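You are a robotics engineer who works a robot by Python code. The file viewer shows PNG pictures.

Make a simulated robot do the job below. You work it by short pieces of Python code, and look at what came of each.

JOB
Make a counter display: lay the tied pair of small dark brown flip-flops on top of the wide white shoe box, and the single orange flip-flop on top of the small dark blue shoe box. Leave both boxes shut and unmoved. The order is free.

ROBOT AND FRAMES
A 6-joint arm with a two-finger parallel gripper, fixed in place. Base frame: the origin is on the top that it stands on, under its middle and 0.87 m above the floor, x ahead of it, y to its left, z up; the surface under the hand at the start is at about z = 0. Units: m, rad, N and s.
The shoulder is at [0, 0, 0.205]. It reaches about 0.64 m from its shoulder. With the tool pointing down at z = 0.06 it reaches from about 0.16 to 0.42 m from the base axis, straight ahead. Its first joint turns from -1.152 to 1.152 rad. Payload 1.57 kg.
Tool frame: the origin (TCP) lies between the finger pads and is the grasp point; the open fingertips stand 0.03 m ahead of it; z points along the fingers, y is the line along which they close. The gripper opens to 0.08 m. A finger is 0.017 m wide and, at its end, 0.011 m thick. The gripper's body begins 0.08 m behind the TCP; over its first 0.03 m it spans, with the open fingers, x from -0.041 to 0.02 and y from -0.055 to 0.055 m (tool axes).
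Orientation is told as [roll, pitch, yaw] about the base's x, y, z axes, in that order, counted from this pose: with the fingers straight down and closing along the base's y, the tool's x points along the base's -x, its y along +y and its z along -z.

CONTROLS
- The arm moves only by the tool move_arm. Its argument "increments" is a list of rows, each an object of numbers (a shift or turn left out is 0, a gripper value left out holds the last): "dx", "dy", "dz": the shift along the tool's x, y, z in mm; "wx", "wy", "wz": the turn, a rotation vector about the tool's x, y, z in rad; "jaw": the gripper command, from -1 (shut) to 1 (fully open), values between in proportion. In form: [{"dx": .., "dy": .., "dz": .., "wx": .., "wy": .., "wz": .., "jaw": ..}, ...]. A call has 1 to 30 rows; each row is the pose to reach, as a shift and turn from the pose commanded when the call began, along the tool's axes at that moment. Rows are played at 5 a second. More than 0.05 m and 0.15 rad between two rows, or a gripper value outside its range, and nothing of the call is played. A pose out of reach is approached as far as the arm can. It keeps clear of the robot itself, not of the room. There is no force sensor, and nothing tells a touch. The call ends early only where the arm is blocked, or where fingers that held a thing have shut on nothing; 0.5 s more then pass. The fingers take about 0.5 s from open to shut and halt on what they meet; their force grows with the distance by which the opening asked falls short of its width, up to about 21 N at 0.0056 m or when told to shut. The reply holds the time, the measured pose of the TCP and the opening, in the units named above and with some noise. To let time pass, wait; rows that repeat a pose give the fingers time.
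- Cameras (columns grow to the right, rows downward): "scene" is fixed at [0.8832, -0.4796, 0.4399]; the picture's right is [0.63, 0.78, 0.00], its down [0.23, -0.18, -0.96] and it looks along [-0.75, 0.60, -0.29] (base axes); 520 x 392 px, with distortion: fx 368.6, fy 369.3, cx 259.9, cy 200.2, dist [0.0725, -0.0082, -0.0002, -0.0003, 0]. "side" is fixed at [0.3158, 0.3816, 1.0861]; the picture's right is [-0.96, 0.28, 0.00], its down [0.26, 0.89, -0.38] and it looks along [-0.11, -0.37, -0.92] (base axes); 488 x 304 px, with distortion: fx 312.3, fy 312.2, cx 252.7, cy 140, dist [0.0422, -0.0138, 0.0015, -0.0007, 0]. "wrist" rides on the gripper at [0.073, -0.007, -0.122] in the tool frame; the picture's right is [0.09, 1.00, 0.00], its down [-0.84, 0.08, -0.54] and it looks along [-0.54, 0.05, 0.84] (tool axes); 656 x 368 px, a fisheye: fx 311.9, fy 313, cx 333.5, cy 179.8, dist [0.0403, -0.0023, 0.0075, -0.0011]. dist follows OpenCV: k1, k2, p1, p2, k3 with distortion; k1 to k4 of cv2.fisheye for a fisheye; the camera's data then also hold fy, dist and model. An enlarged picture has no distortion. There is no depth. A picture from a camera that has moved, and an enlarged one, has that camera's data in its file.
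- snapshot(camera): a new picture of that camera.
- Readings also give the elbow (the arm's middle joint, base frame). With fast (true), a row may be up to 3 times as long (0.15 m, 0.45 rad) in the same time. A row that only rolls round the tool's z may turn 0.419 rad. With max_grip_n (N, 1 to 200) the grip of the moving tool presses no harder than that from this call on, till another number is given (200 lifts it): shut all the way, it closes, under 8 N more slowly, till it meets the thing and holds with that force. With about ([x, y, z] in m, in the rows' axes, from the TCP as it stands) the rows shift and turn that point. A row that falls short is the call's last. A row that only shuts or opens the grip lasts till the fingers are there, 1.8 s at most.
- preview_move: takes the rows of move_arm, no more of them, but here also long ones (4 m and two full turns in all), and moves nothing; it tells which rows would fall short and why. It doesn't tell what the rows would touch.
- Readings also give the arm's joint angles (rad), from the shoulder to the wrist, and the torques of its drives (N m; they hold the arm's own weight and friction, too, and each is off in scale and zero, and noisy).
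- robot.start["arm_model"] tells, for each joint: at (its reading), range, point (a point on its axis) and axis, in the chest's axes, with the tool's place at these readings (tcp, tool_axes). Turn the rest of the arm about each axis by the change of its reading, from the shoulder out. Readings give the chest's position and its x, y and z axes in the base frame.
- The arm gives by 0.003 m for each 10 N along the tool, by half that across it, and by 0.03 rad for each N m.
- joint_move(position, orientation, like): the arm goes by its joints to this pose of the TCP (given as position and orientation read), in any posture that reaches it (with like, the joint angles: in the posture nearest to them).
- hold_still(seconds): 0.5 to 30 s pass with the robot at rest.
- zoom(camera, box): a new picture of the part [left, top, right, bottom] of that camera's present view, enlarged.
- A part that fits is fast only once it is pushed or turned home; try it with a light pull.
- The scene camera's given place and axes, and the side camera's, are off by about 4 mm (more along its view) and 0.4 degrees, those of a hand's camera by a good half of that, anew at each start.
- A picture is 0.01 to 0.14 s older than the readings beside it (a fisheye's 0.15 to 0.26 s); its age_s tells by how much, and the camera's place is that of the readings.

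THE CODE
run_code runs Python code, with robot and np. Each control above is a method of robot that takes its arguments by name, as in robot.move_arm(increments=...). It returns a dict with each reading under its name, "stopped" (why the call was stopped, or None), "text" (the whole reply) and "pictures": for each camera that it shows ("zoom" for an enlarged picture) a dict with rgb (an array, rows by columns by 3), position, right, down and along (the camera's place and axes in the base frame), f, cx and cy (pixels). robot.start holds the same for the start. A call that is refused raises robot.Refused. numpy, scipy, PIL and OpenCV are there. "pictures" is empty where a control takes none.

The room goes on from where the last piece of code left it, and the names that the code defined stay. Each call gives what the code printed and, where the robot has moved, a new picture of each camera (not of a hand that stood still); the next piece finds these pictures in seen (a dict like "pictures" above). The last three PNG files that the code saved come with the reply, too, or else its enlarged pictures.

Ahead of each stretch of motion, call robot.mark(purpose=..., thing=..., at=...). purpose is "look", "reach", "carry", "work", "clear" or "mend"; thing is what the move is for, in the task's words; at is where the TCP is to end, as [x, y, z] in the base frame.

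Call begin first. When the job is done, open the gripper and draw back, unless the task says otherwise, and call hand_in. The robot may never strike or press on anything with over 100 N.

Request:
begin()

```text
The code runs in /workdir/runs/start0.
time: 0.0
position: [0.1742, 0.2193, 0.2092]
orientation: [-0.001, 0.0, 0.001]
width: 0.0801
joint angles: [-1.044, 0.267, 0.0, 1.395, 0.0, 1.48, 1.044]
joint torques: [-0.16, -4.54, 0.0, -2.51, -0.39, -0.01, -0.03]
elbow: [0.04, 0.0697, 0.4164]
chest position: [-0.0003, -0.0013, 0.2054]
chest axes: [[1.0, 0.0004, 0.0], [-0.0004, 1.0, 0.0], [0.0, 0.0, 1.0]]
at 0 s; pictures: scene, wrist, side
```

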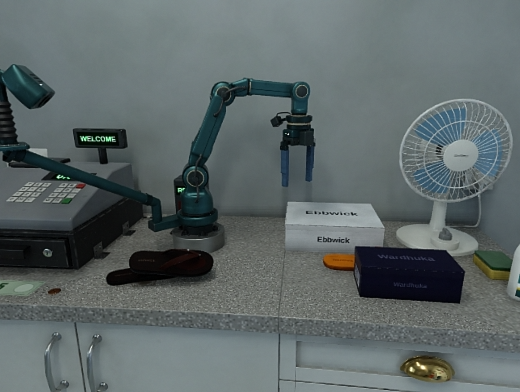

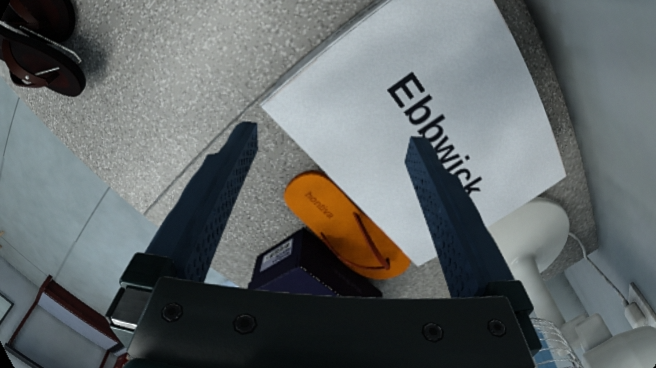

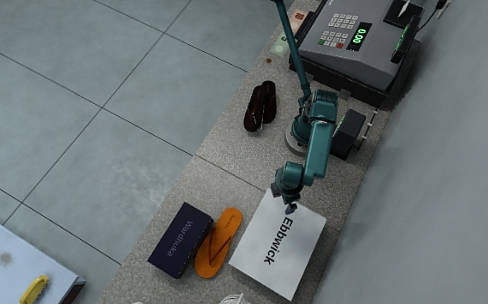

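```python
print(robot.start.keys())
print(robot.start['arm_model'])
for k,v in robot.start['pictures'].items():
    print(k,{a:b for a,b in v.items() if a!='rgb'})
from PIL import Image
def sv(p,n): Image.fromarray(np.asarray(p['rgb']).astype('uint8')).save(n)
z1=robot.zoom(camera='side',box=[225,70,305,145])['pictures']['zoom']; sv(z1,'z1.png')
z2=robot.zoom(camera='scene',box=[95,220,235,310])['pictures']['zoom']; sv(z2,'z2.png')
z3=robot.zoom(camera='side',box=[135,180,345,304])['pictures']['zoom']; sv(z3,'z3.png')
for z in (z1,z2,z3): print(z['rgb'].shape,{a:b for a,b in z.items() if a!='rgb'})
```

```text
dict_keys(['stopped', 'text', 'time', 'position', 'orientation', 'width', 'joint angles', 'joint torques', 'elbow', 'chest position', 'chest axes', 'pictures', 'arm_model'])
{'at': [-1.04458, 0.26686, 0.0, 1.39469, 0.00017, 1.47934, 1.04301], 'range': [[-1.11701, 1.11701], [-1.46608, 2.05949], [0.0, 0.0], [0.03491, 2.56563], [-2.86234, 2.86234], [-2.00713, 2.00713], [-3.00197, 3.00197]], 'point': [[0.0, 0.0, -0.105], [0.0, 0.0, 0.0], [0.009, 0.0155, 0.0656], [0.0414, 0.0713, 0.2126], [0.0734, 0.1264, 0.2304], [0.1741, 0.2192, 0.2184], [0.1741, 0.2192, 0.1594]], 'axis': [[0.0, 0.0, -1.0], [-0.8647, 0.5023, 0.0], [0.0, 0.0, 0.0], [-0.8647, 0.5023, 0.0], [0.5002, 0.8612, -0.0907], [-0.8647, 0.5023, 0.0001], [0.0002, 0.0006, -1.0]], 'slides': [False, False, False, False, False, False, False], 'tcp': [0.1741, 0.2193, 0.0044], 'tool_axes': [[-1.0, -0.0015, -0.0002], [-0.0015, 1.0, 0.0006], [0.0002, 0.0006, -1.0]]}
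scene {'position': array([ 0.8832, -0.4796,  0.4399]), 'right': array([0.6253, 0.7804, 0.    ]), 'down': array([ 0.227 , -0.1819, -0.9568]), 'along': array([-0.7467,  0.5982, -0.2908]), 'f': 368.6, 'cx': 259.9, 'cy': 200.2, 'fy': 369.3, 'dist': array([ 0.0725, -0.0082, -0.0002, -0.0003,  0.    ]), 'model': 'radial', 'age_s': 0.073}
wrist {'position': array([0.1018, 0.2119, 0.3308]), 'right': array([-9.360e-02,  9.956e-01,  4.000e-04]), 'down': array([0.8366, 0.0785, 0.5422]), 'along': array([ 0.5398,  0.051 , -0.8402]), 'f': 311.9, 'cx': 333.5, 'cy': 179.8, 'fy': 313.0, 'dist': array([ 0.0403, -0.0023,  0.0075, -0.0011]), 'model': 'fisheye', 'age_s': 0.234}
side {'position': array([0.3158, 0.3816, 1.0861]), 'right': array([-0.9607,  0.2777,  0.    ]), 'down': array([ 0.2568,  0.8885, -0.3803]), 'along': array([-0.1056, -0.3654, -0.9249]), 'f': 312.3, 'cx': 252.7, 'cy': 140.0, 'fy': 312.2, 'dist': array([ 0.0422, -0.0138,  0.0015, -0.0007,  0.    ]), 'model': 'radial', 'age_s': 0.09}
(308, 488, 3) {'position': array([0.3158, 0.3816, 1.0861]), 'right': array([-0.9607,  0.2777,  0.    ]), 'down': array([ 0.2568,  0.8885, -0.3803]), 'along': array([-0.1056, -0.3654, -0.9249]), 'f': 1283.2, 'cx': 193.4, 'cy': 287.4, 'age_s': 0.09}
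(392, 520, 3) {'position': array([ 0.8832, -0.4796,  0.4399]), 'right': array([0.6253, 0.7804, 0.    ]), 'down': array([ 0.227 , -0.1819, -0.9568]), 'along': array([-0.7467,  0.5982, -0.2908]), 'f': 1390.7, 'cx': 613.3, 'cy': -46.6, 'age_s': 0.073}
(308, 488, 3) {'position': array([0.3158, 0.3816, 1.0861]), 'right': array([-0.9607,  0.2777,  0.    ]), 'down': array([ 0.2568,  0.8885, -0.3803]), 'along': array([-0.1056, -0.3654, -0.9249]), 'f': 730.2, 'cx': 273.0, 'cy': -75.0, 'age_s': 0.09}
at 0 s; pictures: z1.png, z2.png, z3.png
```

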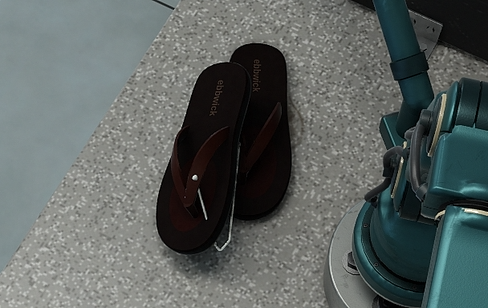

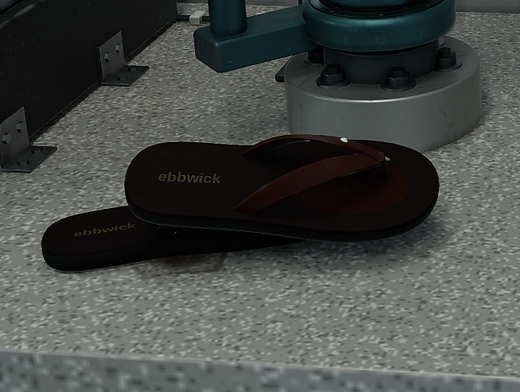

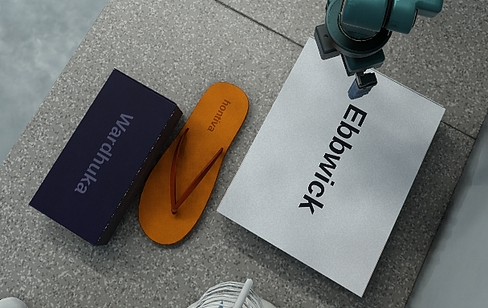

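```python
import cv2
def svg(p,n,g=0.55,s=2):
    a=np.asarray(p['rgb']).astype(float)/255
    a=(a**g*255).astype('uint8')
    a=cv2.resize(a,None,fx=s,fy=s,interpolation=cv2.INTER_CUBIC)
    Image.fromarray(a).save(n)
def zavg(cam,box,n=6):
    zs=[robot.zoom(camera=cam,box=box)['pictures']['zoom'] for i in range(n)]
    z=dict(zs[0]); z['rgb']=np.mean([np.asarray(q['rgb']).astype(float) for q in zs],0)
    return z
A=zavg('side',[225,78,301,140]); svg(A,'a.png')
B=zavg('scene',[100,225,220,315]); svg(B,'b.png')
C=zavg('wrist',[0,0,170,110]); svg(C,'c.png',s=1.5)
for z in (A,B,C): print(z['rgb'].shape,{a:b for a,b in z.items() if a!='rgb'})
```

```text
(308, 488, 3) {'position': array([0.3158, 0.3816, 1.0861]), 'right': array([-0.9607,  0.2777,  0.    ]), 'down': array([ 0.2568,  0.8885, -0.3803]), 'along': array([-0.1056, -0.3654, -0.9249]), 'f': 1553.7, 'cx': 192.5, 'cy': 308.1, 'age_s': 0.09}
(392, 520, 3) {'position': array([ 0.8832, -0.4796,  0.4399]), 'right': array([0.6253, 0.7804, 0.    ]), 'down': array([ 0.227 , -0.1819, -0.9568]), 'along': array([-0.7467,  0.5982, -0.2908]), 'f': 1616.7, 'cx': 692.8, 'cy': -107.2, 'age_s': 0.073}
(656, 656, 3) {'position': array([0.1018, 0.2119, 0.3308]), 'right': array([-9.360e-02,  9.956e-01,  4.000e-04]), 'down': array([0.8366, 0.0785, 0.5422]), 'along': array([ 0.5398,  0.051 , -0.8402]), 'f': 345.6, 'cx': 741.1, 'cy': 741.1, 'age_s': 0.234}
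at 0 s; pictures: a.png, b.png, c.png
```

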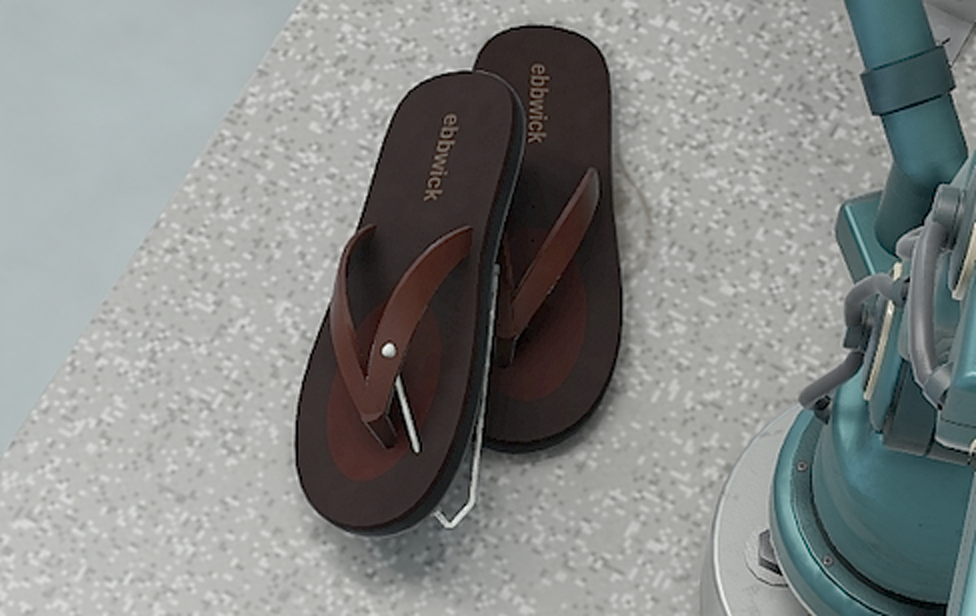

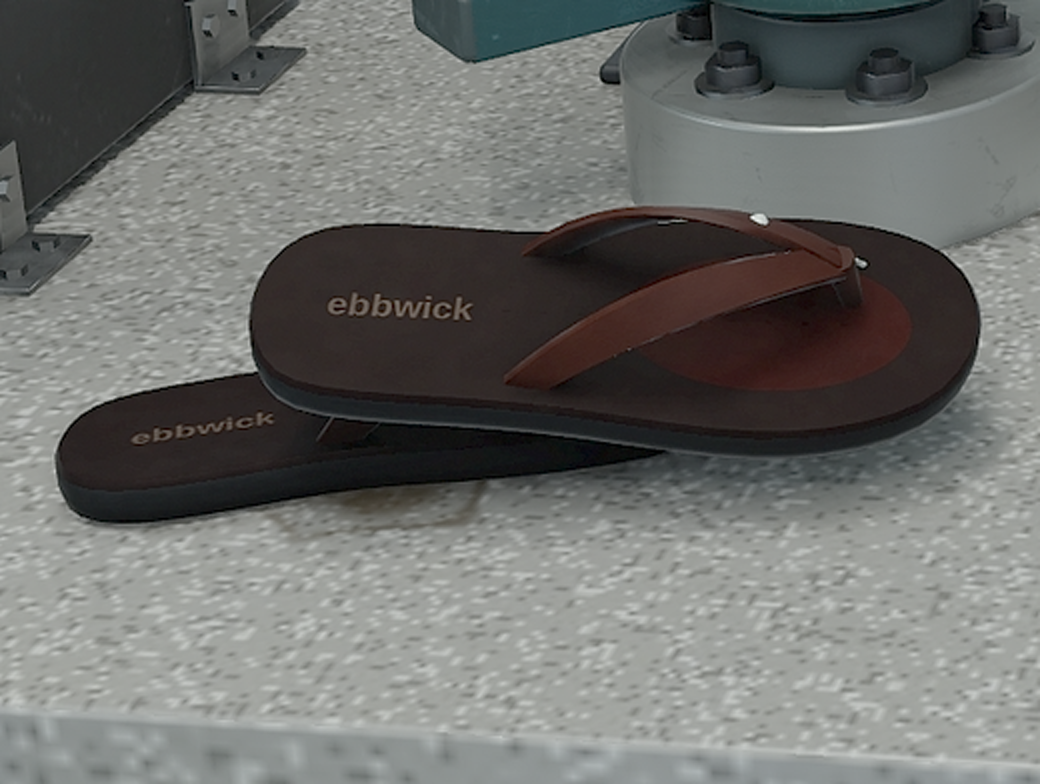

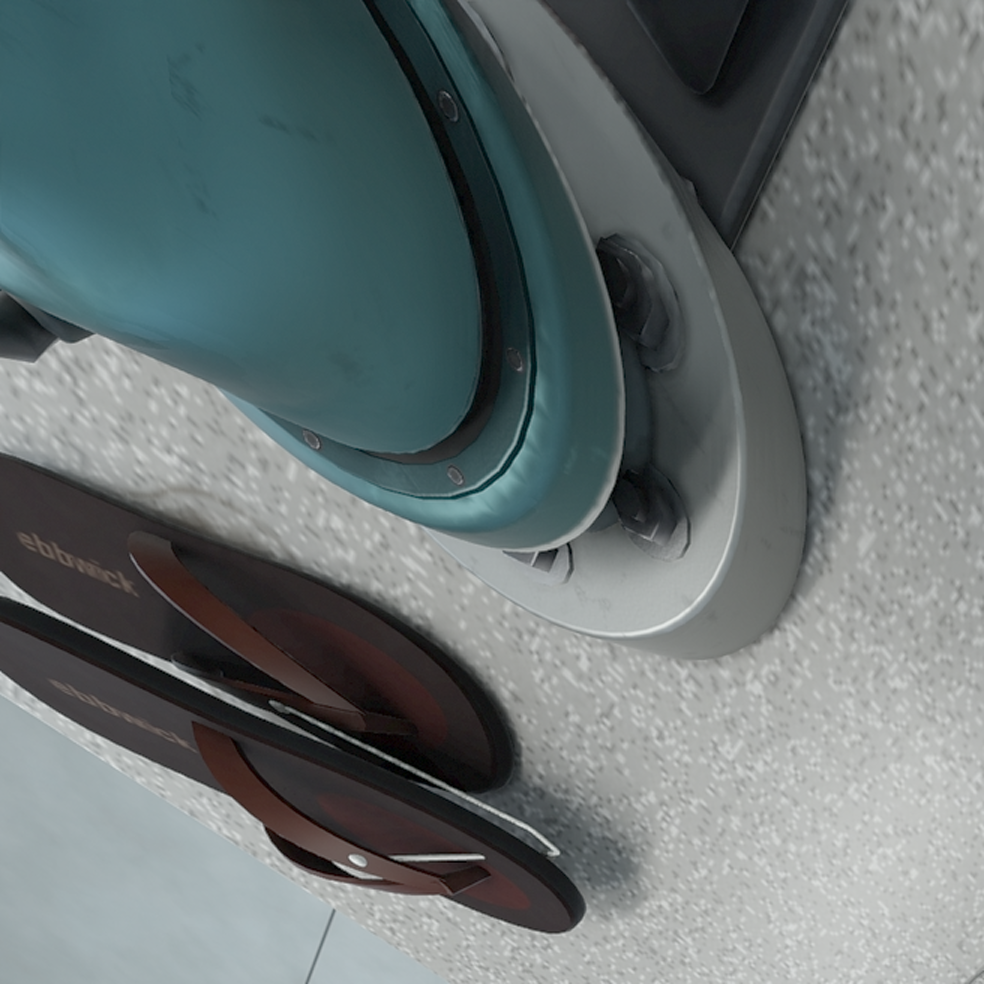

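```python
def ray(c,u,v,s=1):
    u=(u+0.5)/s-0.5; v=(v+0.5)/s-0.5
    if 'model' in c and c.get('dist') is not None:
        K=np.array([[c['f'],0,c['cx']],[0,c.get('fy',c['f']),c['cy']],[0,0,1.]])
        p=np.array([[[u,v]]],float)
        if c['model']=='fisheye': x,y=cv2.fisheye.undistortPoints(p,K,np.array(c['dist'],float))[0,0]
        else: x,y=cv2.undistortPoints(p,K,np.array(c['dist'],float))[0,0]
    else:
        x=(u-c['cx'])/c['f']; y=(v-c['cy'])/c['f']
    d=np.array(c['right'])*x+np.array(c['down'])*y+np.array(c['along'])
    return np.array(c['position']),d/np.linalg.norm(d)
def onz(r,z):
    o,d=r; return o+d*(z-o[2])/d[2]
def tri(*rs):
    M=np.zeros((3,3));b=np.zeros(3)
    for o,d in rs:
        P=np.eye(3)-np.outer(d,d);M+=P;b+=P@o
    p=np.linalg.solve(M,b)
    return p.round(4),[round(float(np.linalg.norm(np.cross(p-o,d))),4) for o,d in rs]
def proj(c,P,s=1):
    P=np.atleast_2d(np.array(P,float))-np.array(c['position'])
    Q=np.stack([P@np.array(c['right']),P@np.array(c['down']),P@np.array(c['along'])],1)
    if 'model' in c and c.get('dist') is not None:
        K=np.array([[c['f'],0,c['cx']],[0,c.get('fy',c['f']),c['cy']],[0,0,1.]])
        if c['model']=='fisheye': uv=cv2.fisheye.projectPoints(Q[None],np.zeros(3),np.zeros(3),K,np.array(c['dist'],float))[0][0]
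        else: uv=cv2.projectPoints(Q,np.zeros(3),np.zeros(3),K,np.array(c['dist'],float))[0][:,0]
    else:
        uv=Q[:,:2]/Q[:,2:]*c['f']+[c['cx'],c['cy']]
    return (uv+0.5)*s-0.5
np.set_printoptions(precision=4,suppress=True)
print('knot',tri(ray(A,389,350,2),ray(B,759,218,2),ray(C,358,860,1.5)))
print('up strap outer end',tri(ray(A,372,228,2),ray(B,508,384,2)))
print('up strap inner end',tri(ray(A,470,229,2),ray(B,524,254,2),ray(C,193,722,1.5)))
print('up post base',tri(ray(A,389,444,2),ray(B,850,305,2),ray(C,486,874,1.5)))
print('up text e',tri(ray(A,450,120,2),ray(B,335,305,2)))
print('up text k',tri(ray(A,432,198,2),ray(B,466,309,2)))
print('low text e',tri(ray(A,538,69,2),ray(B,138,439,2),ray(C,23,541,1.5)))
print('low text k',tri(ray(A,535,139,2),ray(B,267,419,2),ray(C,130,586,1.5)))
print('low post base',tri(ray(A,505,364,2),ray(C,412,729,1.5)))
print('low strap end',tri(ray(A,594,169,2),ray(C,135,533,1.5)))
print('cord low end',tri(ray(A,497,267,2),ray(C,275,706,1.5)))
print('cord bend',tri(ray(A,450,526,2),ray(C,556,852,1.5)))
D=zavg('side',[140,195,255,290]); svg(D,'a.png',0.7)
E=zavg('scene',[275,190,475,310]); svg(E,'b.png',0.7)
F=zavg('side',[215,180,345,304]); svg(F,'c.png',0.9)
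```

```text
knot (array([ 0.1664, -0.1169,  0.0792]), [0.0041, 0.0022, 0.0032])
up strap outer end (array([ 0.1568, -0.1847,  0.0498]), [0.0021, 0.0021])
up strap inner end (array([ 0.1212, -0.1639,  0.0666]), [0.0043, 0.0017, 0.0032])
up post base (array([ 0.1735, -0.0947,  0.0502]), [0.0038, 0.0022, 0.0024])
up text e (array([ 0.1177, -0.2132,  0.0657]), [0.0024, 0.0024])
up text k (array([ 0.1331, -0.1846,  0.0618]), [0.0024, 0.0024])
low text e (array([ 0.0647, -0.2525,  0.0175]), [0.0043, 0.0019, 0.0033])
low text k (array([ 0.0753, -0.2214,  0.0173]), [0.0044, 0.002, 0.0035])
low post base (array([ 0.1168, -0.1325,  0.0126]), [0.0029, 0.0029])
low strap end (array([ 0.0576, -0.2035,  0.0155]), [0.0034, 0.0034])
cord low end (array([ 0.1125, -0.1606,  0.0381]), [0.0026, 0.0026])
cord bend (array([ 0.1613, -0.0613,  0.0406]), [0.0027, 0.0027])
at 0 s; pictures: a.png, b.png, c.png
```

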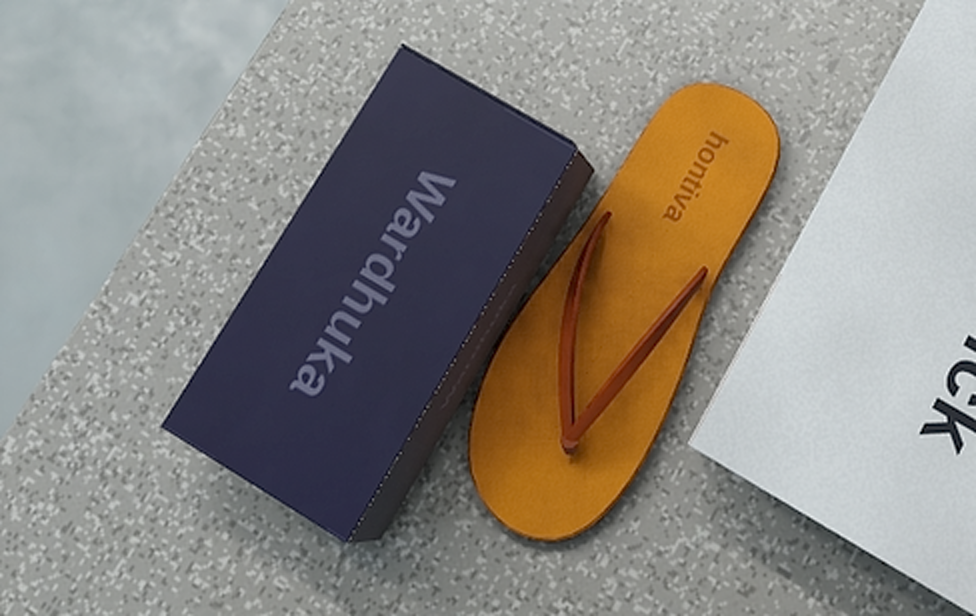

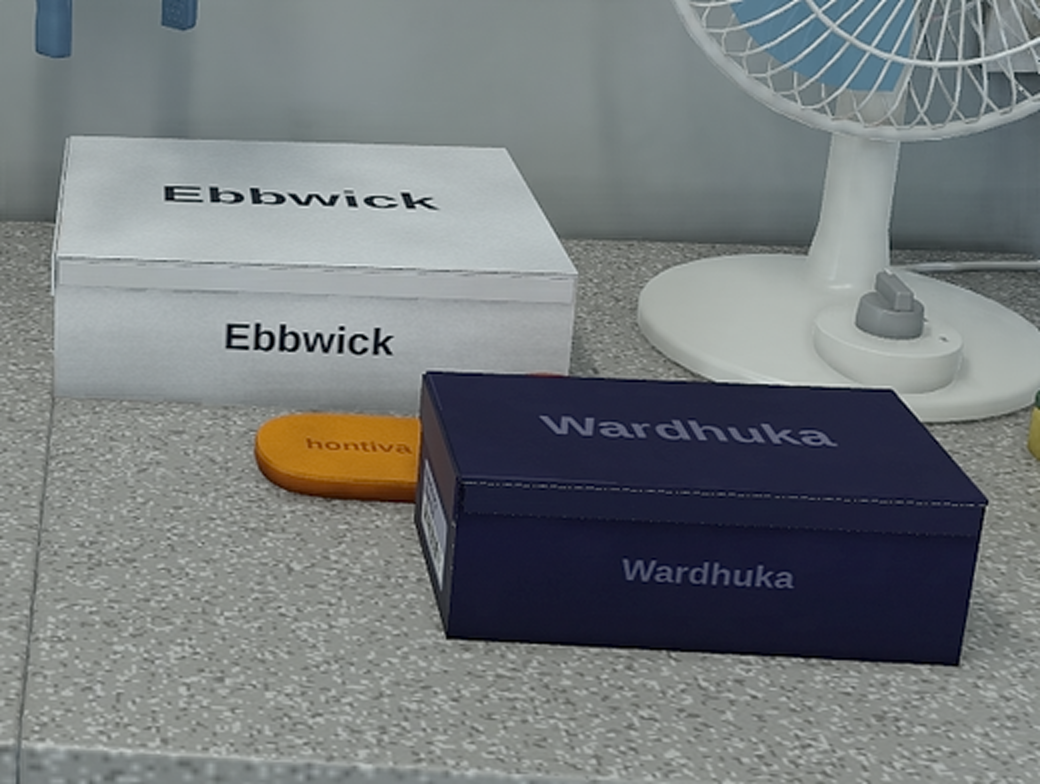

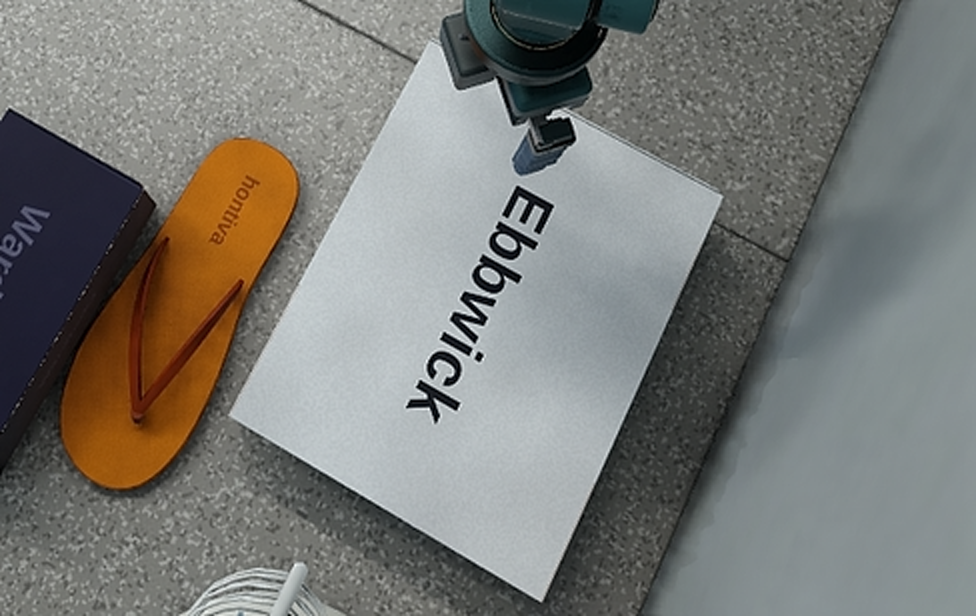

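```python
W0=robot.snapshot(camera='wrist')['pictures']['wrist']
svg(W0,'a.png',0.8,2)
G=zavg('wrist',[240,150,430,310]); svg(G,'b.png',0.7,1.5)
print('blue')
for a,b in [((402,45),(461,477)),((579,148),(423,373)),((347,542),(892,391)),((162,427),(988,501))]:
    print(tri(ray(D,*a,2),ray(E,*b,2)))
print('white')
for a,b in [((432,41),(57,256)),((722,196),(68,137)),((542,601),(504,149)),((229,415),(577,273))]:
    print(tri(ray(F,*a,2),ray(E,*b,2)))
print('h',tri(ray(D,716,141,2),ray(E,314,444,2)))
print('a',tri(ray(D,674,214,2),ray(E,402,448,2)))
print('blue bottom',onz(ray(E,447,637,2),0),onz(ray(E,958,664,2),0))
```

```text
blue
(array([0.4691, 0.1284, 0.0819]), [0.0014, 0.0014])
(array([0.3966, 0.2001, 0.0814]), [0.0022, 0.0022])
(array([0.5369, 0.3412, 0.0827]), [0.0012, 0.0012])
(array([0.609 , 0.2701, 0.0823]), [0.0014, 0.0014])
white
(array([0.197 , 0.1617, 0.0872]), [0.002, 0.002])
(array([0.0523, 0.3047, 0.0879]), [0.003, 0.003])
(array([0.2331, 0.4878, 0.0893]), [0.0016, 0.0016])
(array([0.3786, 0.3435, 0.0892]), [0.0018, 0.0018])
h (array([0.3338, 0.2054, 0.021 ]), [0.0021, 0.0021])
a (array([0.3632, 0.2345, 0.0213]), [0.0021, 0.0021])
blue bottom [0.4583 0.1418 0.    ] [0.6008 0.287  0.    ]
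at 0 s; pictures: a.png, b.png
```

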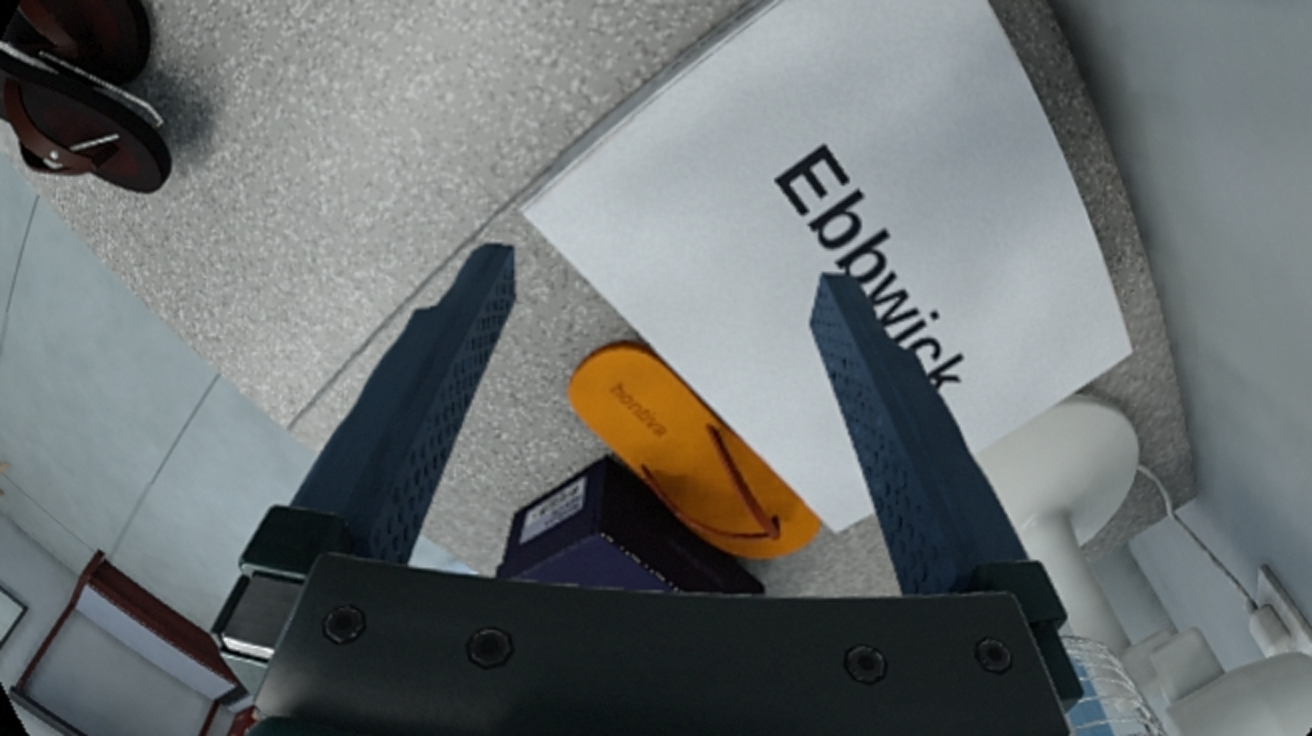

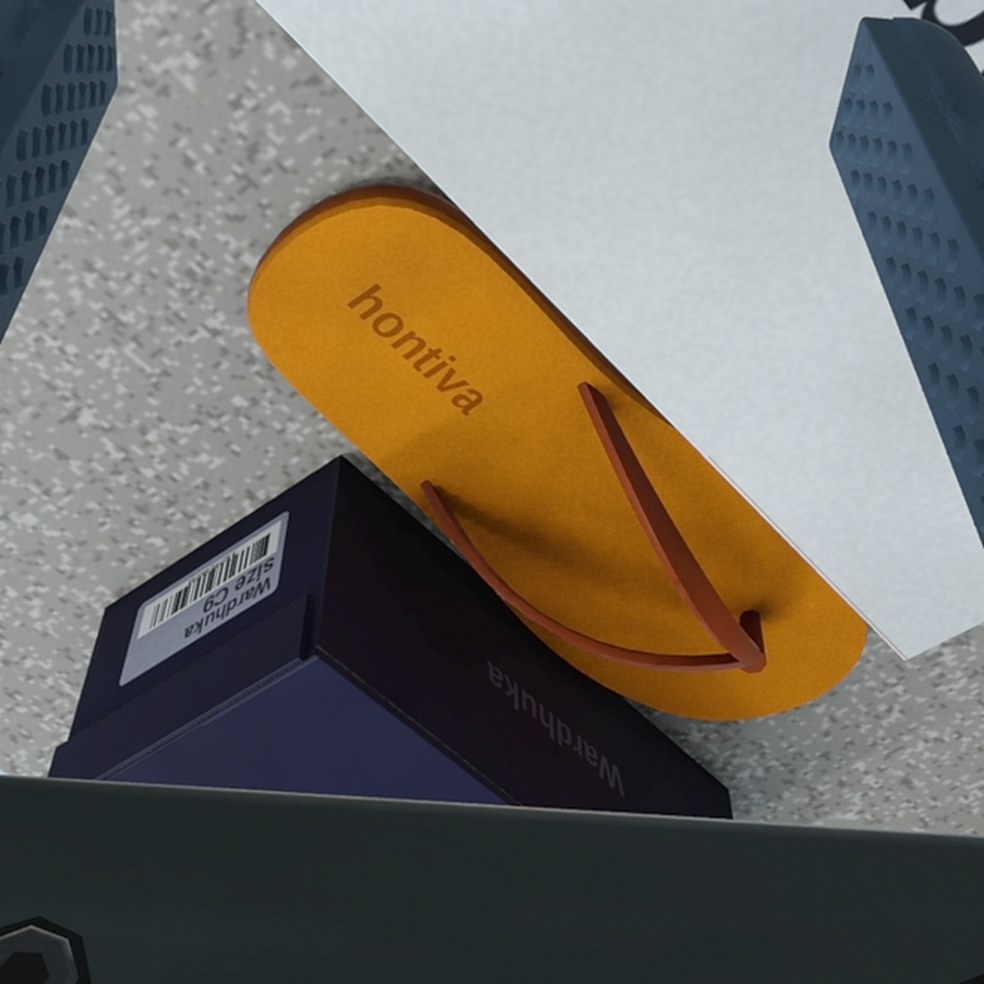

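```python
from scipy.spatial.transform import Rotation as Rot
from scipy.optimize import least_squares
for z in (A,D,F): z['cam']='side'
for z in (B,E): z['cam']='scene'
for z in (C,G,W0): z['cam']='wrist'
obs={
'knot':[(A,389,350,2),(B,759,218,2),(C,358,860,1.5)],
'uso':[(A,372,228,2),(B,508,384,2)],
'usi':[(A,470,229,2),(B,524,254,2),(C,193,722,1.5)],
'upb':[(A,389,444,2),(B,850,305,2),(C,486,874,1.5)],
'ue':[(A,450,120,2),(B,335,305,2)],
'uk':[(A,432,198,2),(B,466,309,2)],
'le':[(A,538,69,2),(B,138,439,2),(C,23,541,1.5)],
'lk':[(A,535,139,2),(B,267,419,2),(C,130,586,1.5)],
'lpb':[(A,505,364,2),(C,412,729,1.5)],
'lse':[(A,594,169,2),(C,135,533,1.5)],
'cle':[(A,497,267,2),(C,275,706,1.5)],
'cb':[(A,450,526,2),(C,556,852,1.5)],
'b0':[(D,402,45,2),(E,461,477,2)],
'b1':[(D,579,148,2),(E,423,373,2),(G,317,655,1.5)],
'b2':[(D,347,542,2),(E,892,391,2)],
'b3':[(D,162,427,2),(E,988,501,2)],
'w0':[(F,432,41,2),(E,57,256,2),(W0,521,210,2)],
'w1':[(F,722,196,2),(E,68,137,2)],
'w2':[(F,542,601,2),(E,504,149,2),(W0,1131,351,2)],
'w3':[(F,229,415,2),(E,577,273,2),(G,905,659,1.5)],
'oh':[(D,716,141,2),(E,314,444,2),(G,367,299,1.5)],
'oa':[(D,674,214,2),(E,402,448,2),(G,469,402,1.5)],
'os1':[(D,609,213,2),(G,426,483,1.5)],
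'os2':[(D,705,268,2),(G,585,384,1.5)],
'otop':[(D,569,444,2),(G,753,663,1.5)],
'bb1':[(D,593,170,2),(G,341,456,1.5),(E,415,516,2)],
'bb0':[(E,447,637,2),(G,105,608,1.5)],
}
zfix={'bb1':0,'bb0':0}
cams=['scene','side','wrist']
def corr(c,x):
    c=dict(c); R=np.stack([c['right'],c['down'],c['along']],1)
    R2=R@Rot.from_rotvec(x[3:]).as_matrix()
    c['position']=np.array(c['position'])+R@x[:3]
    c['right'],c['down'],c['along']=R2.T
    return c
names=list(obs)
P0=np.array([tri(*[ray(*o) for o in obs[n]])[0] for n in names])
def res(x):
    r=[];cx={c:x[6*i:6*i+6] for i,c in enumerate(cams)}
    for c in cams:
        k=0.6 if c=='wrist' else 1
        r+=list(cx[c]/(k*np.array([.003,.003,.005,.005,.005,.005])))
    P=x[18:].reshape(-1,3)
    for n,p in zip(names,P):
        for c,u,v,s in obs[n]:
            o,d=ray(corr(c,cx[c['cam']]),u,v,s)
            r+=list(np.cross(p-o,d)/0.0008)
        if n in zfix: r.append((p[2]-zfix[n])/0.001)
    return np.array(r)
sol=least_squares(res,np.r_[np.zeros(18),P0.ravel()],loss='soft_l1',f_scale=2)
CX={c:sol.x[6*i:6*i+6] for i,c in enumerate(cams)}
print(CX, np.sqrt(np.mean(sol.fun**2)))
PT=dict(zip(names,sol.x[18:].reshape(-1,3)))
for n in names: print(n,PT[n])
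def cr(c,u,v,s=1): return ray(corr(c,CX[c['cam']]),u,v,s)
def cp(c,P,s=1): return proj(corr(c,CX[c['cam']]),P,s)
```

```text
{'scene': array([-0.0013,  0.0023, -0.0013, -0.006 ,  0.001 ,  0.0028]), 'side': array([-0.0005, -0.0008,  0.0001,  0.0007,  0.0033,  0.0007]), 'wrist': array([ 0.0009, -0.0005,  0.002 , -0.0006,  0.0011, -0.0028])} 0.34926414325749056
knot [ 0.166  -0.1195  0.0738]
uso [ 0.1531 -0.1874  0.0423]
usi [ 0.1205 -0.1667  0.0612]
upb [ 0.1731 -0.0972  0.0444]
ue [ 0.1136 -0.2159  0.0585]
uk [ 0.1293 -0.1872  0.0544]
le [ 0.0635 -0.2558  0.0121]
lk [ 0.0742 -0.2246  0.0117]
lpb [ 0.1158 -0.1316  0.0128]
lse [ 0.0564 -0.2042  0.0139]
cle [ 0.1115 -0.1602  0.0376]
cb [ 0.1602 -0.0595  0.0422]
b0 [0.4688 0.1264 0.0738]
b1 [0.3962 0.199  0.0733]
b2 [0.5375 0.3403 0.0734]
b3 [0.6098 0.2686 0.0738]
w0 [0.1944 0.1601 0.0782]
w1 [0.0484 0.3053 0.0773]
w2 [0.2316 0.4893 0.0782]
w3 [0.378  0.3433 0.0794]
oh [0.3322 0.2043 0.0111]
oa [0.3624 0.2336 0.012 ]
os1 [0.3938 0.2242 0.0119]
os2 [0.3537 0.2642 0.0122]
otop [0.4366 0.3252 0.0315]
bb1 [0.3969 0.1994 0.0006]
bb0 [ 0.4676  0.1284 -0.0001]
at 0 s; pictures: none, as the robot has not moved
```

```python
def rect(c,o,e1,e2,ra,rb,name,ppm=3000,g=0.6):
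    a=np.arange(ra[0],ra[1],1/ppm); b=np.arange(rb[1],rb[0],-1/ppm)
    aa,bb=np.meshgrid(a,b)
    P=np.array(o)+aa.reshape(-1,1)*np.array(e1)+bb.reshape(-1,1)*np.array(e2)
    uv=cp(c,P).reshape(len(b),len(a),2).astype('float32')
    im=cv2.remap(((np.asarray(c['rgb'])/255.)**g*255).astype('uint8'),uv[...,0],uv[...,1],cv2.INTER_CUBIC)
    ov=im.copy()
    for t in np.arange(np.ceil(ra[0]/.02)*.02,ra[1],.02):
        x=int((t-ra[0])*ppm); cv2.line(ov,(x,0),(x,im.shape[0]),(0,255,255),1); 
    for t in np.arange(np.ceil(rb[0]/.02)*.02,rb[1],.02):
        y=int((rb[1]-t)*ppm); cv2.line(ov,(0,y),(im.shape[1],y),(0,255,255),1)
    im=cv2.addWeighted(im,.75,ov,.25,0)
    for t in np.arange(np.ceil(ra[0]/.02)*.02,ra[1],.02):
        x=int((t-ra[0])*ppm); cv2.putText(im,'%d'%round(t*1000),(x+2,12),0,.4,(255,255,0),1)
    for t in np.arange(np.ceil(rb[0]/.02)*.02,rb[1],.02):
        y=int((rb[1]-t)*ppm); cv2.putText(im,'%d'%round(t*1000),(2,y-2),0,.4,(255,255,0),1)
    Image.fromarray(im).save(name)
U=np.array([1,1,0])/2**.5; V=np.array([-1,1,0])/2**.5; Z=np.array([0,0,1.])
rect(D,[0,0,0.012],U,V,(0.32,0.64),(-0.18,0.0),'a.png')
for n in ['b0','b1','b2','b3','w0','w1','w2','w3']: print(n,PT[n]@U,PT[n]@V)
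Q=np.array([PT[n] for n in ['uso','usi','upb','ue','uk']]); cU=Q.mean(0)
nU=np.linalg.svd(Q-cU)[2][2]; nU*=np.sign(nU[2]); print('normal',nU,(Q-cU)@nU,np.degrees(np.arccos(nU[2])))
eU=PT['uk']-PT['ue']; eU-=nU*(eU@nU); eU/=np.linalg.norm(eU); fU=np.cross(nU,eU); print(cU,eU,fU)
rect(A,cU,eU,fU,(-0.11,0.15),(-0.07,0.09),'b.png',ppm=3800)
eL=PT['lk']-PT['le']; eL[2]=0; eL/=np.linalg.norm(eL); fL=np.cross(Z,eL); print(eL)
rect(A,PT['lk'],eL,fL,(-0.09,0.17),(-0.09,0.07),'c.png',ppm=3800)
```

```text
b0 0.4208633877216955 -0.24204991884130655
b1 0.4208721798612141 -0.13949614260429358
b2 0.6207140578412311 -0.1394179163320233
b3 0.6211379134416172 -0.24131497709314442
w0 0.2506704498218661 -0.024291794648539488
w1 0.2501402833436282 0.18166033883888216
w2 0.5097423729586817 0.18217620746858876
w3 0.5100530611407798 -0.024535223256625844
normal [ 0.4425 -0.1163  0.8892] [-0.0001 -0.0001  0.0001  0.0001  0.0001] 27.226507577848583
[ 0.1379 -0.1709  0.0522] [ 0.4757  0.871  -0.1227] [-0.7602  0.4773  0.4407]
[0.3242 0.946  0.    ]
at 0 s; pictures: a.png, b.png, c.png
```

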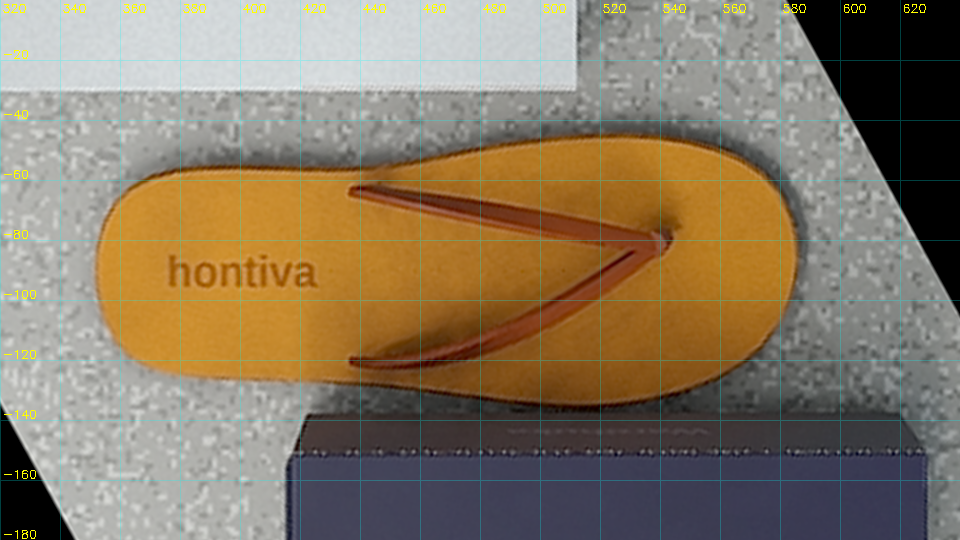

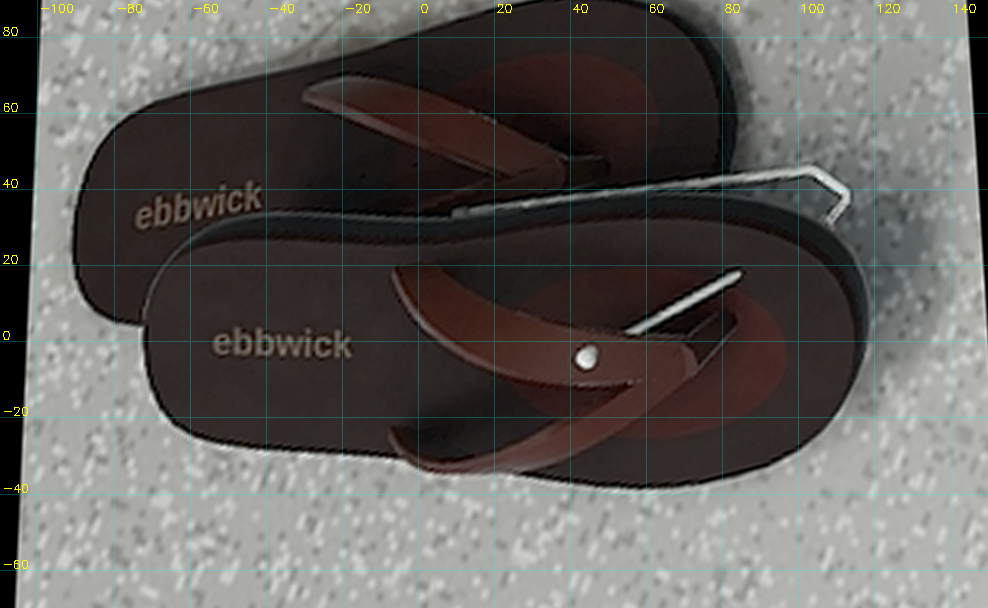

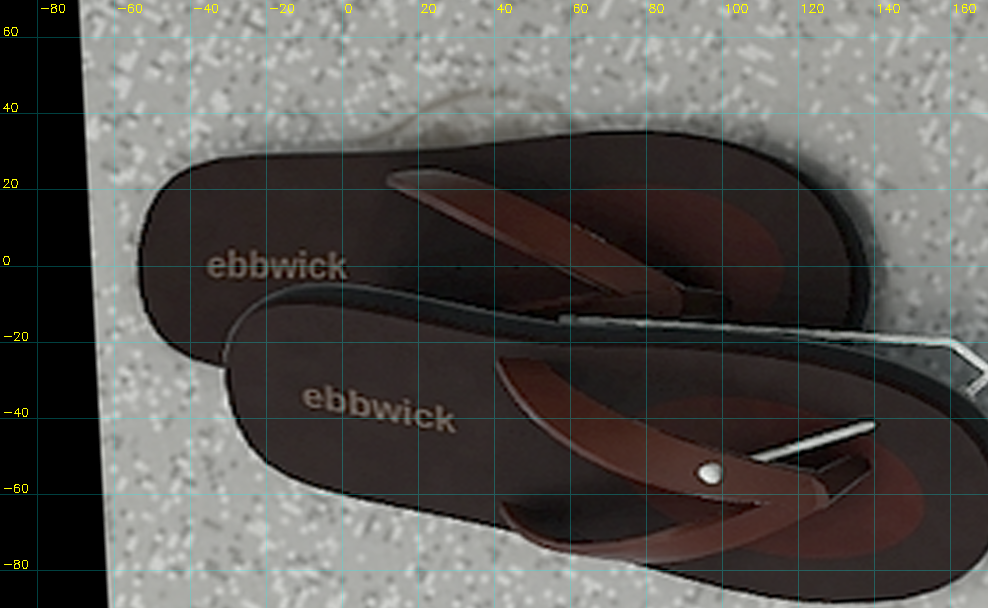

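```python
R0=np.diag([-1.,1,-1])
def Rof(o): return Rot.from_euler('xyz',o).as_matrix()@R0
def oof(R): return Rot.from_matrix(R@R0.T).as_euler('xyz')
cmd={'p':np.array(robot.start['position'],float),'R':Rof(robot.start['orientation'])}
def uvz(u,v,z): return U*u+V*v+Z*z
def touv(p): return np.array([p@U,p@V,p[2]])
def rows_of(poses):
    rows=[]
    for q in poses:
        p,R=q[0],q[1]
        d=cmd['R'].T@(p-cmd['p'])*1000; w=Rot.from_matrix(cmd['R'].T@R).as_rotvec()
        r=dict(dx=d[0],dy=d[1],dz=d[2],wx=w[0],wy=w[1],wz=w[2])
        if len(q)>2 and q[2] is not None: r['jaw']=q[2]
        rows.append({k:float(v) for k,v in r.items()})
    return rows
def play(poses,**kw):
    r=robot.move_arm(increments=rows_of(poses),**kw)
    cmd['p'],cmd['R']=poses[-1][0].copy(),poses[-1][1].copy()
    print(r['text'])
    print('err mm',(np.array(r['position'])-cmd['p'])*1000,'rot',Rot.from_matrix(Rof(r['orientation'])@cmd['R'].T).as_rotvec(),'stopped',r['stopped'])
    return r
from math import comb
def curve(ctrl,R1,vmax=0.04,wmax=0.13,rot=(0,1),Ra=None,nmin=3):
    ctrl=np.array(ctrl);n=len(ctrl)-1
    Ra=cmd['R'] if Ra is None else Ra
    t=np.linspace(0,1,600)
    P=sum(comb(n,i)*((1-t)**(n-i)*t**i)[:,None]*ctrl[i] for i in range(n+1))
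    s=np.r_[0,np.cumsum(np.linalg.norm(np.diff(P,axis=0),axis=1))]; s/=s[-1]
    w=Rot.from_matrix(Ra.T@R1).as_rotvec()
    tt=np.linspace(0,1,600); vel=np.clip(np.minimum(tt,1-tt)/0.28,0,1); vel=np.sin(vel*np.pi/2); prof=np.cumsum(vel); prof/=prof[-1]
    for N in range(nmin,61):
        out=[]
        for k in range(N+1):
            a=np.interp(k/N,tt,prof)
            p=np.array([np.interp(a,s,P[:,j]) for j in range(3)])
            b=np.clip((a-rot[0])/(rot[1]-rot[0]),0,1)
            if rot!=(0,1): b=0.5*b+0.5*(3*b*b-2*b**3)
            out.append((p,Ra@Rot.from_rotvec(w*b).as_matrix(),b))
        if all(np.linalg.norm(a[0]-b[0])<=vmax and abs(a[2]-b[2])*np.linalg.norm(w)<=wmax for a,b in zip(out,out[1:])): break
    return [(p,R) for p,R,_ in out[1:]]
am=robot.start['arm_model']; CH=np.array([0,0,0.205])
def fk(q):
    T=np.eye(4);pts=[]
    for i in range(7):
        ax=np.array(am['axis'][i]);pt=np.array(am['point'][i])+CH
        pts.append((T@np.r_[pt,1])[:3])
        if np.linalg.norm(ax)>0:
            M=np.eye(4);M[:3,:3]=Rot.from_rotvec(ax/np.linalg.norm(ax)*(q[i]-am['at'][i])).as_matrix();M[:3,3]=pt-M[:3,:3]@pt;T=T@M
    return (T@np.r_[np.array(am['tcp'])+CH,1])[:3],T[:3,:3]@np.array(am['tool_axes']).T,pts
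def ik(p,R,q0):
    lo=np.array([a for a,b in am['range']])-1e-6;hi=np.array([b for a,b in am['range']])+1e-6
    def f(q):
        pp,RR,_=fk(q); return np.r_[pp-p,0.2*Rot.from_matrix(RR@R.T).as_rotvec()]
    s=least_squares(f,np.clip(q0,lo+1e-7,hi-1e-7),bounds=(lo,hi)); return s.x,np.linalg.norm(s.fun)
th=np.radians(35)
zt=np.sin(th)*U-np.cos(th)*Z; RO=np.stack([np.cross(V,zt),V,zt],1)
gO=uvz(0.408,-0.0905,0.0066)-0.03*zt
pO=gO+uvz(0.521-0.469,-0.1905+0.0905,0.0737)
preO=gO-0.06*zt
print(oof(RO),gO,pO)
for p in (preO,gO,gO+0.11*Z,pO+0.035*Z,pO): print(ik(p,RO,am['at']))
path1=curve([cmd['p'],uvz(0.28,-0.09,0.20),gO-0.15*zt,preO],RO,rot=(0,0.85))
for p,R in path1: print(touv(p),touv(p+R@[0,0.051,0.03]),touv(p+R@[0.095,0.02,-0.11]))
print(robot.preview_move(increments=rows_of(path1+[(gO,RO),(gO+0.11*Z,RO),(pO+0.035*Z,RO),(pO,RO)]))['text'])
S0=robot.start['pictures']['scene'];S0['cam']='scene'
print('fan base',touv(onz(cr(S0,437,238),0.015)))
H=zavg('scene',[255,75,335,195]); svg(H,'a.png',0.7)
I=zavg('side',[255,0,395,130]); svg(I,'b.png',0.7)
J=zavg('scene',[0,55,240,260]); svg(J,'c.png',0.7)
```

```text
[ 0.     -0.6109  0.7854] [0.3403 0.2123 0.0312] [0.4478 0.1784 0.1049]
(array([-0.5358,  0.4482,  0.    ,  1.9397,  0.7369,  0.2117, -0.9315]), np.float64(0.00014556824103753742))
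(array([-0.5815,  0.6876,  0.    ,  2.0405, -0.5595, -0.2204,  0.3808]), np.float64(1.712320650626259e-05))
(array([-0.5985,  0.3919,  0.    ,  1.7252,  0.2562,  0.4343, -0.387 ]), np.float64(1.5994556015532934e-07))
(array([-0.3512,  0.803 ,  0.    ,  0.978 ,  0.3354,  0.8232, -0.5957]), np.float64(1.7129028226827676e-07))
(array([-0.3492,  0.8494,  0.    ,  1.0629,  0.3852,  0.7009, -0.6652]), np.float64(2.26072570088478e-07))
[0.2783 0.0278 0.2089] [0.3142 0.0641 0.179 ] [0.2239 0.1089 0.3183]
[0.2786 0.0162 0.2077] [0.3141 0.0533 0.1783] [0.2194 0.0967 0.3151]
[ 0.2794 -0.0008  0.2054] [0.3141 0.0377 0.1768] [0.2113 0.078  0.3087]
[ 0.2812 -0.0204  0.2013] [0.3143 0.0201 0.1738] [0.2008 0.0549 0.2982]
[ 0.2842 -0.0397  0.1951] [0.3154 0.003  0.1686] [0.1905 0.0303 0.2837]
[ 0.289  -0.0574  0.1859] [ 0.3178 -0.0125  0.1603] [0.1824 0.0053 0.2649]
[ 0.2961 -0.0717  0.1732] [ 0.3223 -0.0249  0.1483] [ 0.1781 -0.0179  0.2418]
[ 0.3054 -0.0813  0.1577] [ 0.3288 -0.0329  0.1332] [ 0.1781 -0.0373  0.2159]
[ 0.3158 -0.0867  0.1409] [ 0.3367 -0.037   0.1165] [ 0.1817 -0.0524  0.1896]
[ 0.3268 -0.0892  0.1238] [ 0.3455 -0.0387  0.0993] [ 0.1883 -0.0635  0.1646]
[ 0.338  -0.0902  0.1071] [ 0.3552 -0.0392  0.0826] [ 0.197  -0.0702  0.1427]
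[ 0.3476 -0.0905  0.093 ] [ 0.3648 -0.0395  0.0684] [ 0.2067 -0.0705  0.1286]
[ 0.3541 -0.0905  0.0836] [ 0.3713 -0.0395  0.059 ] [ 0.2132 -0.0705  0.1192]
[ 0.3564 -0.0905  0.0803] [ 0.3736 -0.0395  0.0557] [ 0.2155 -0.0705  0.1159]
every row is in reach
fan base [0.681  0.0768 0.015 ]
at 0 s; pictures: scene, wrist, side, a.png, b.png, c.png
```

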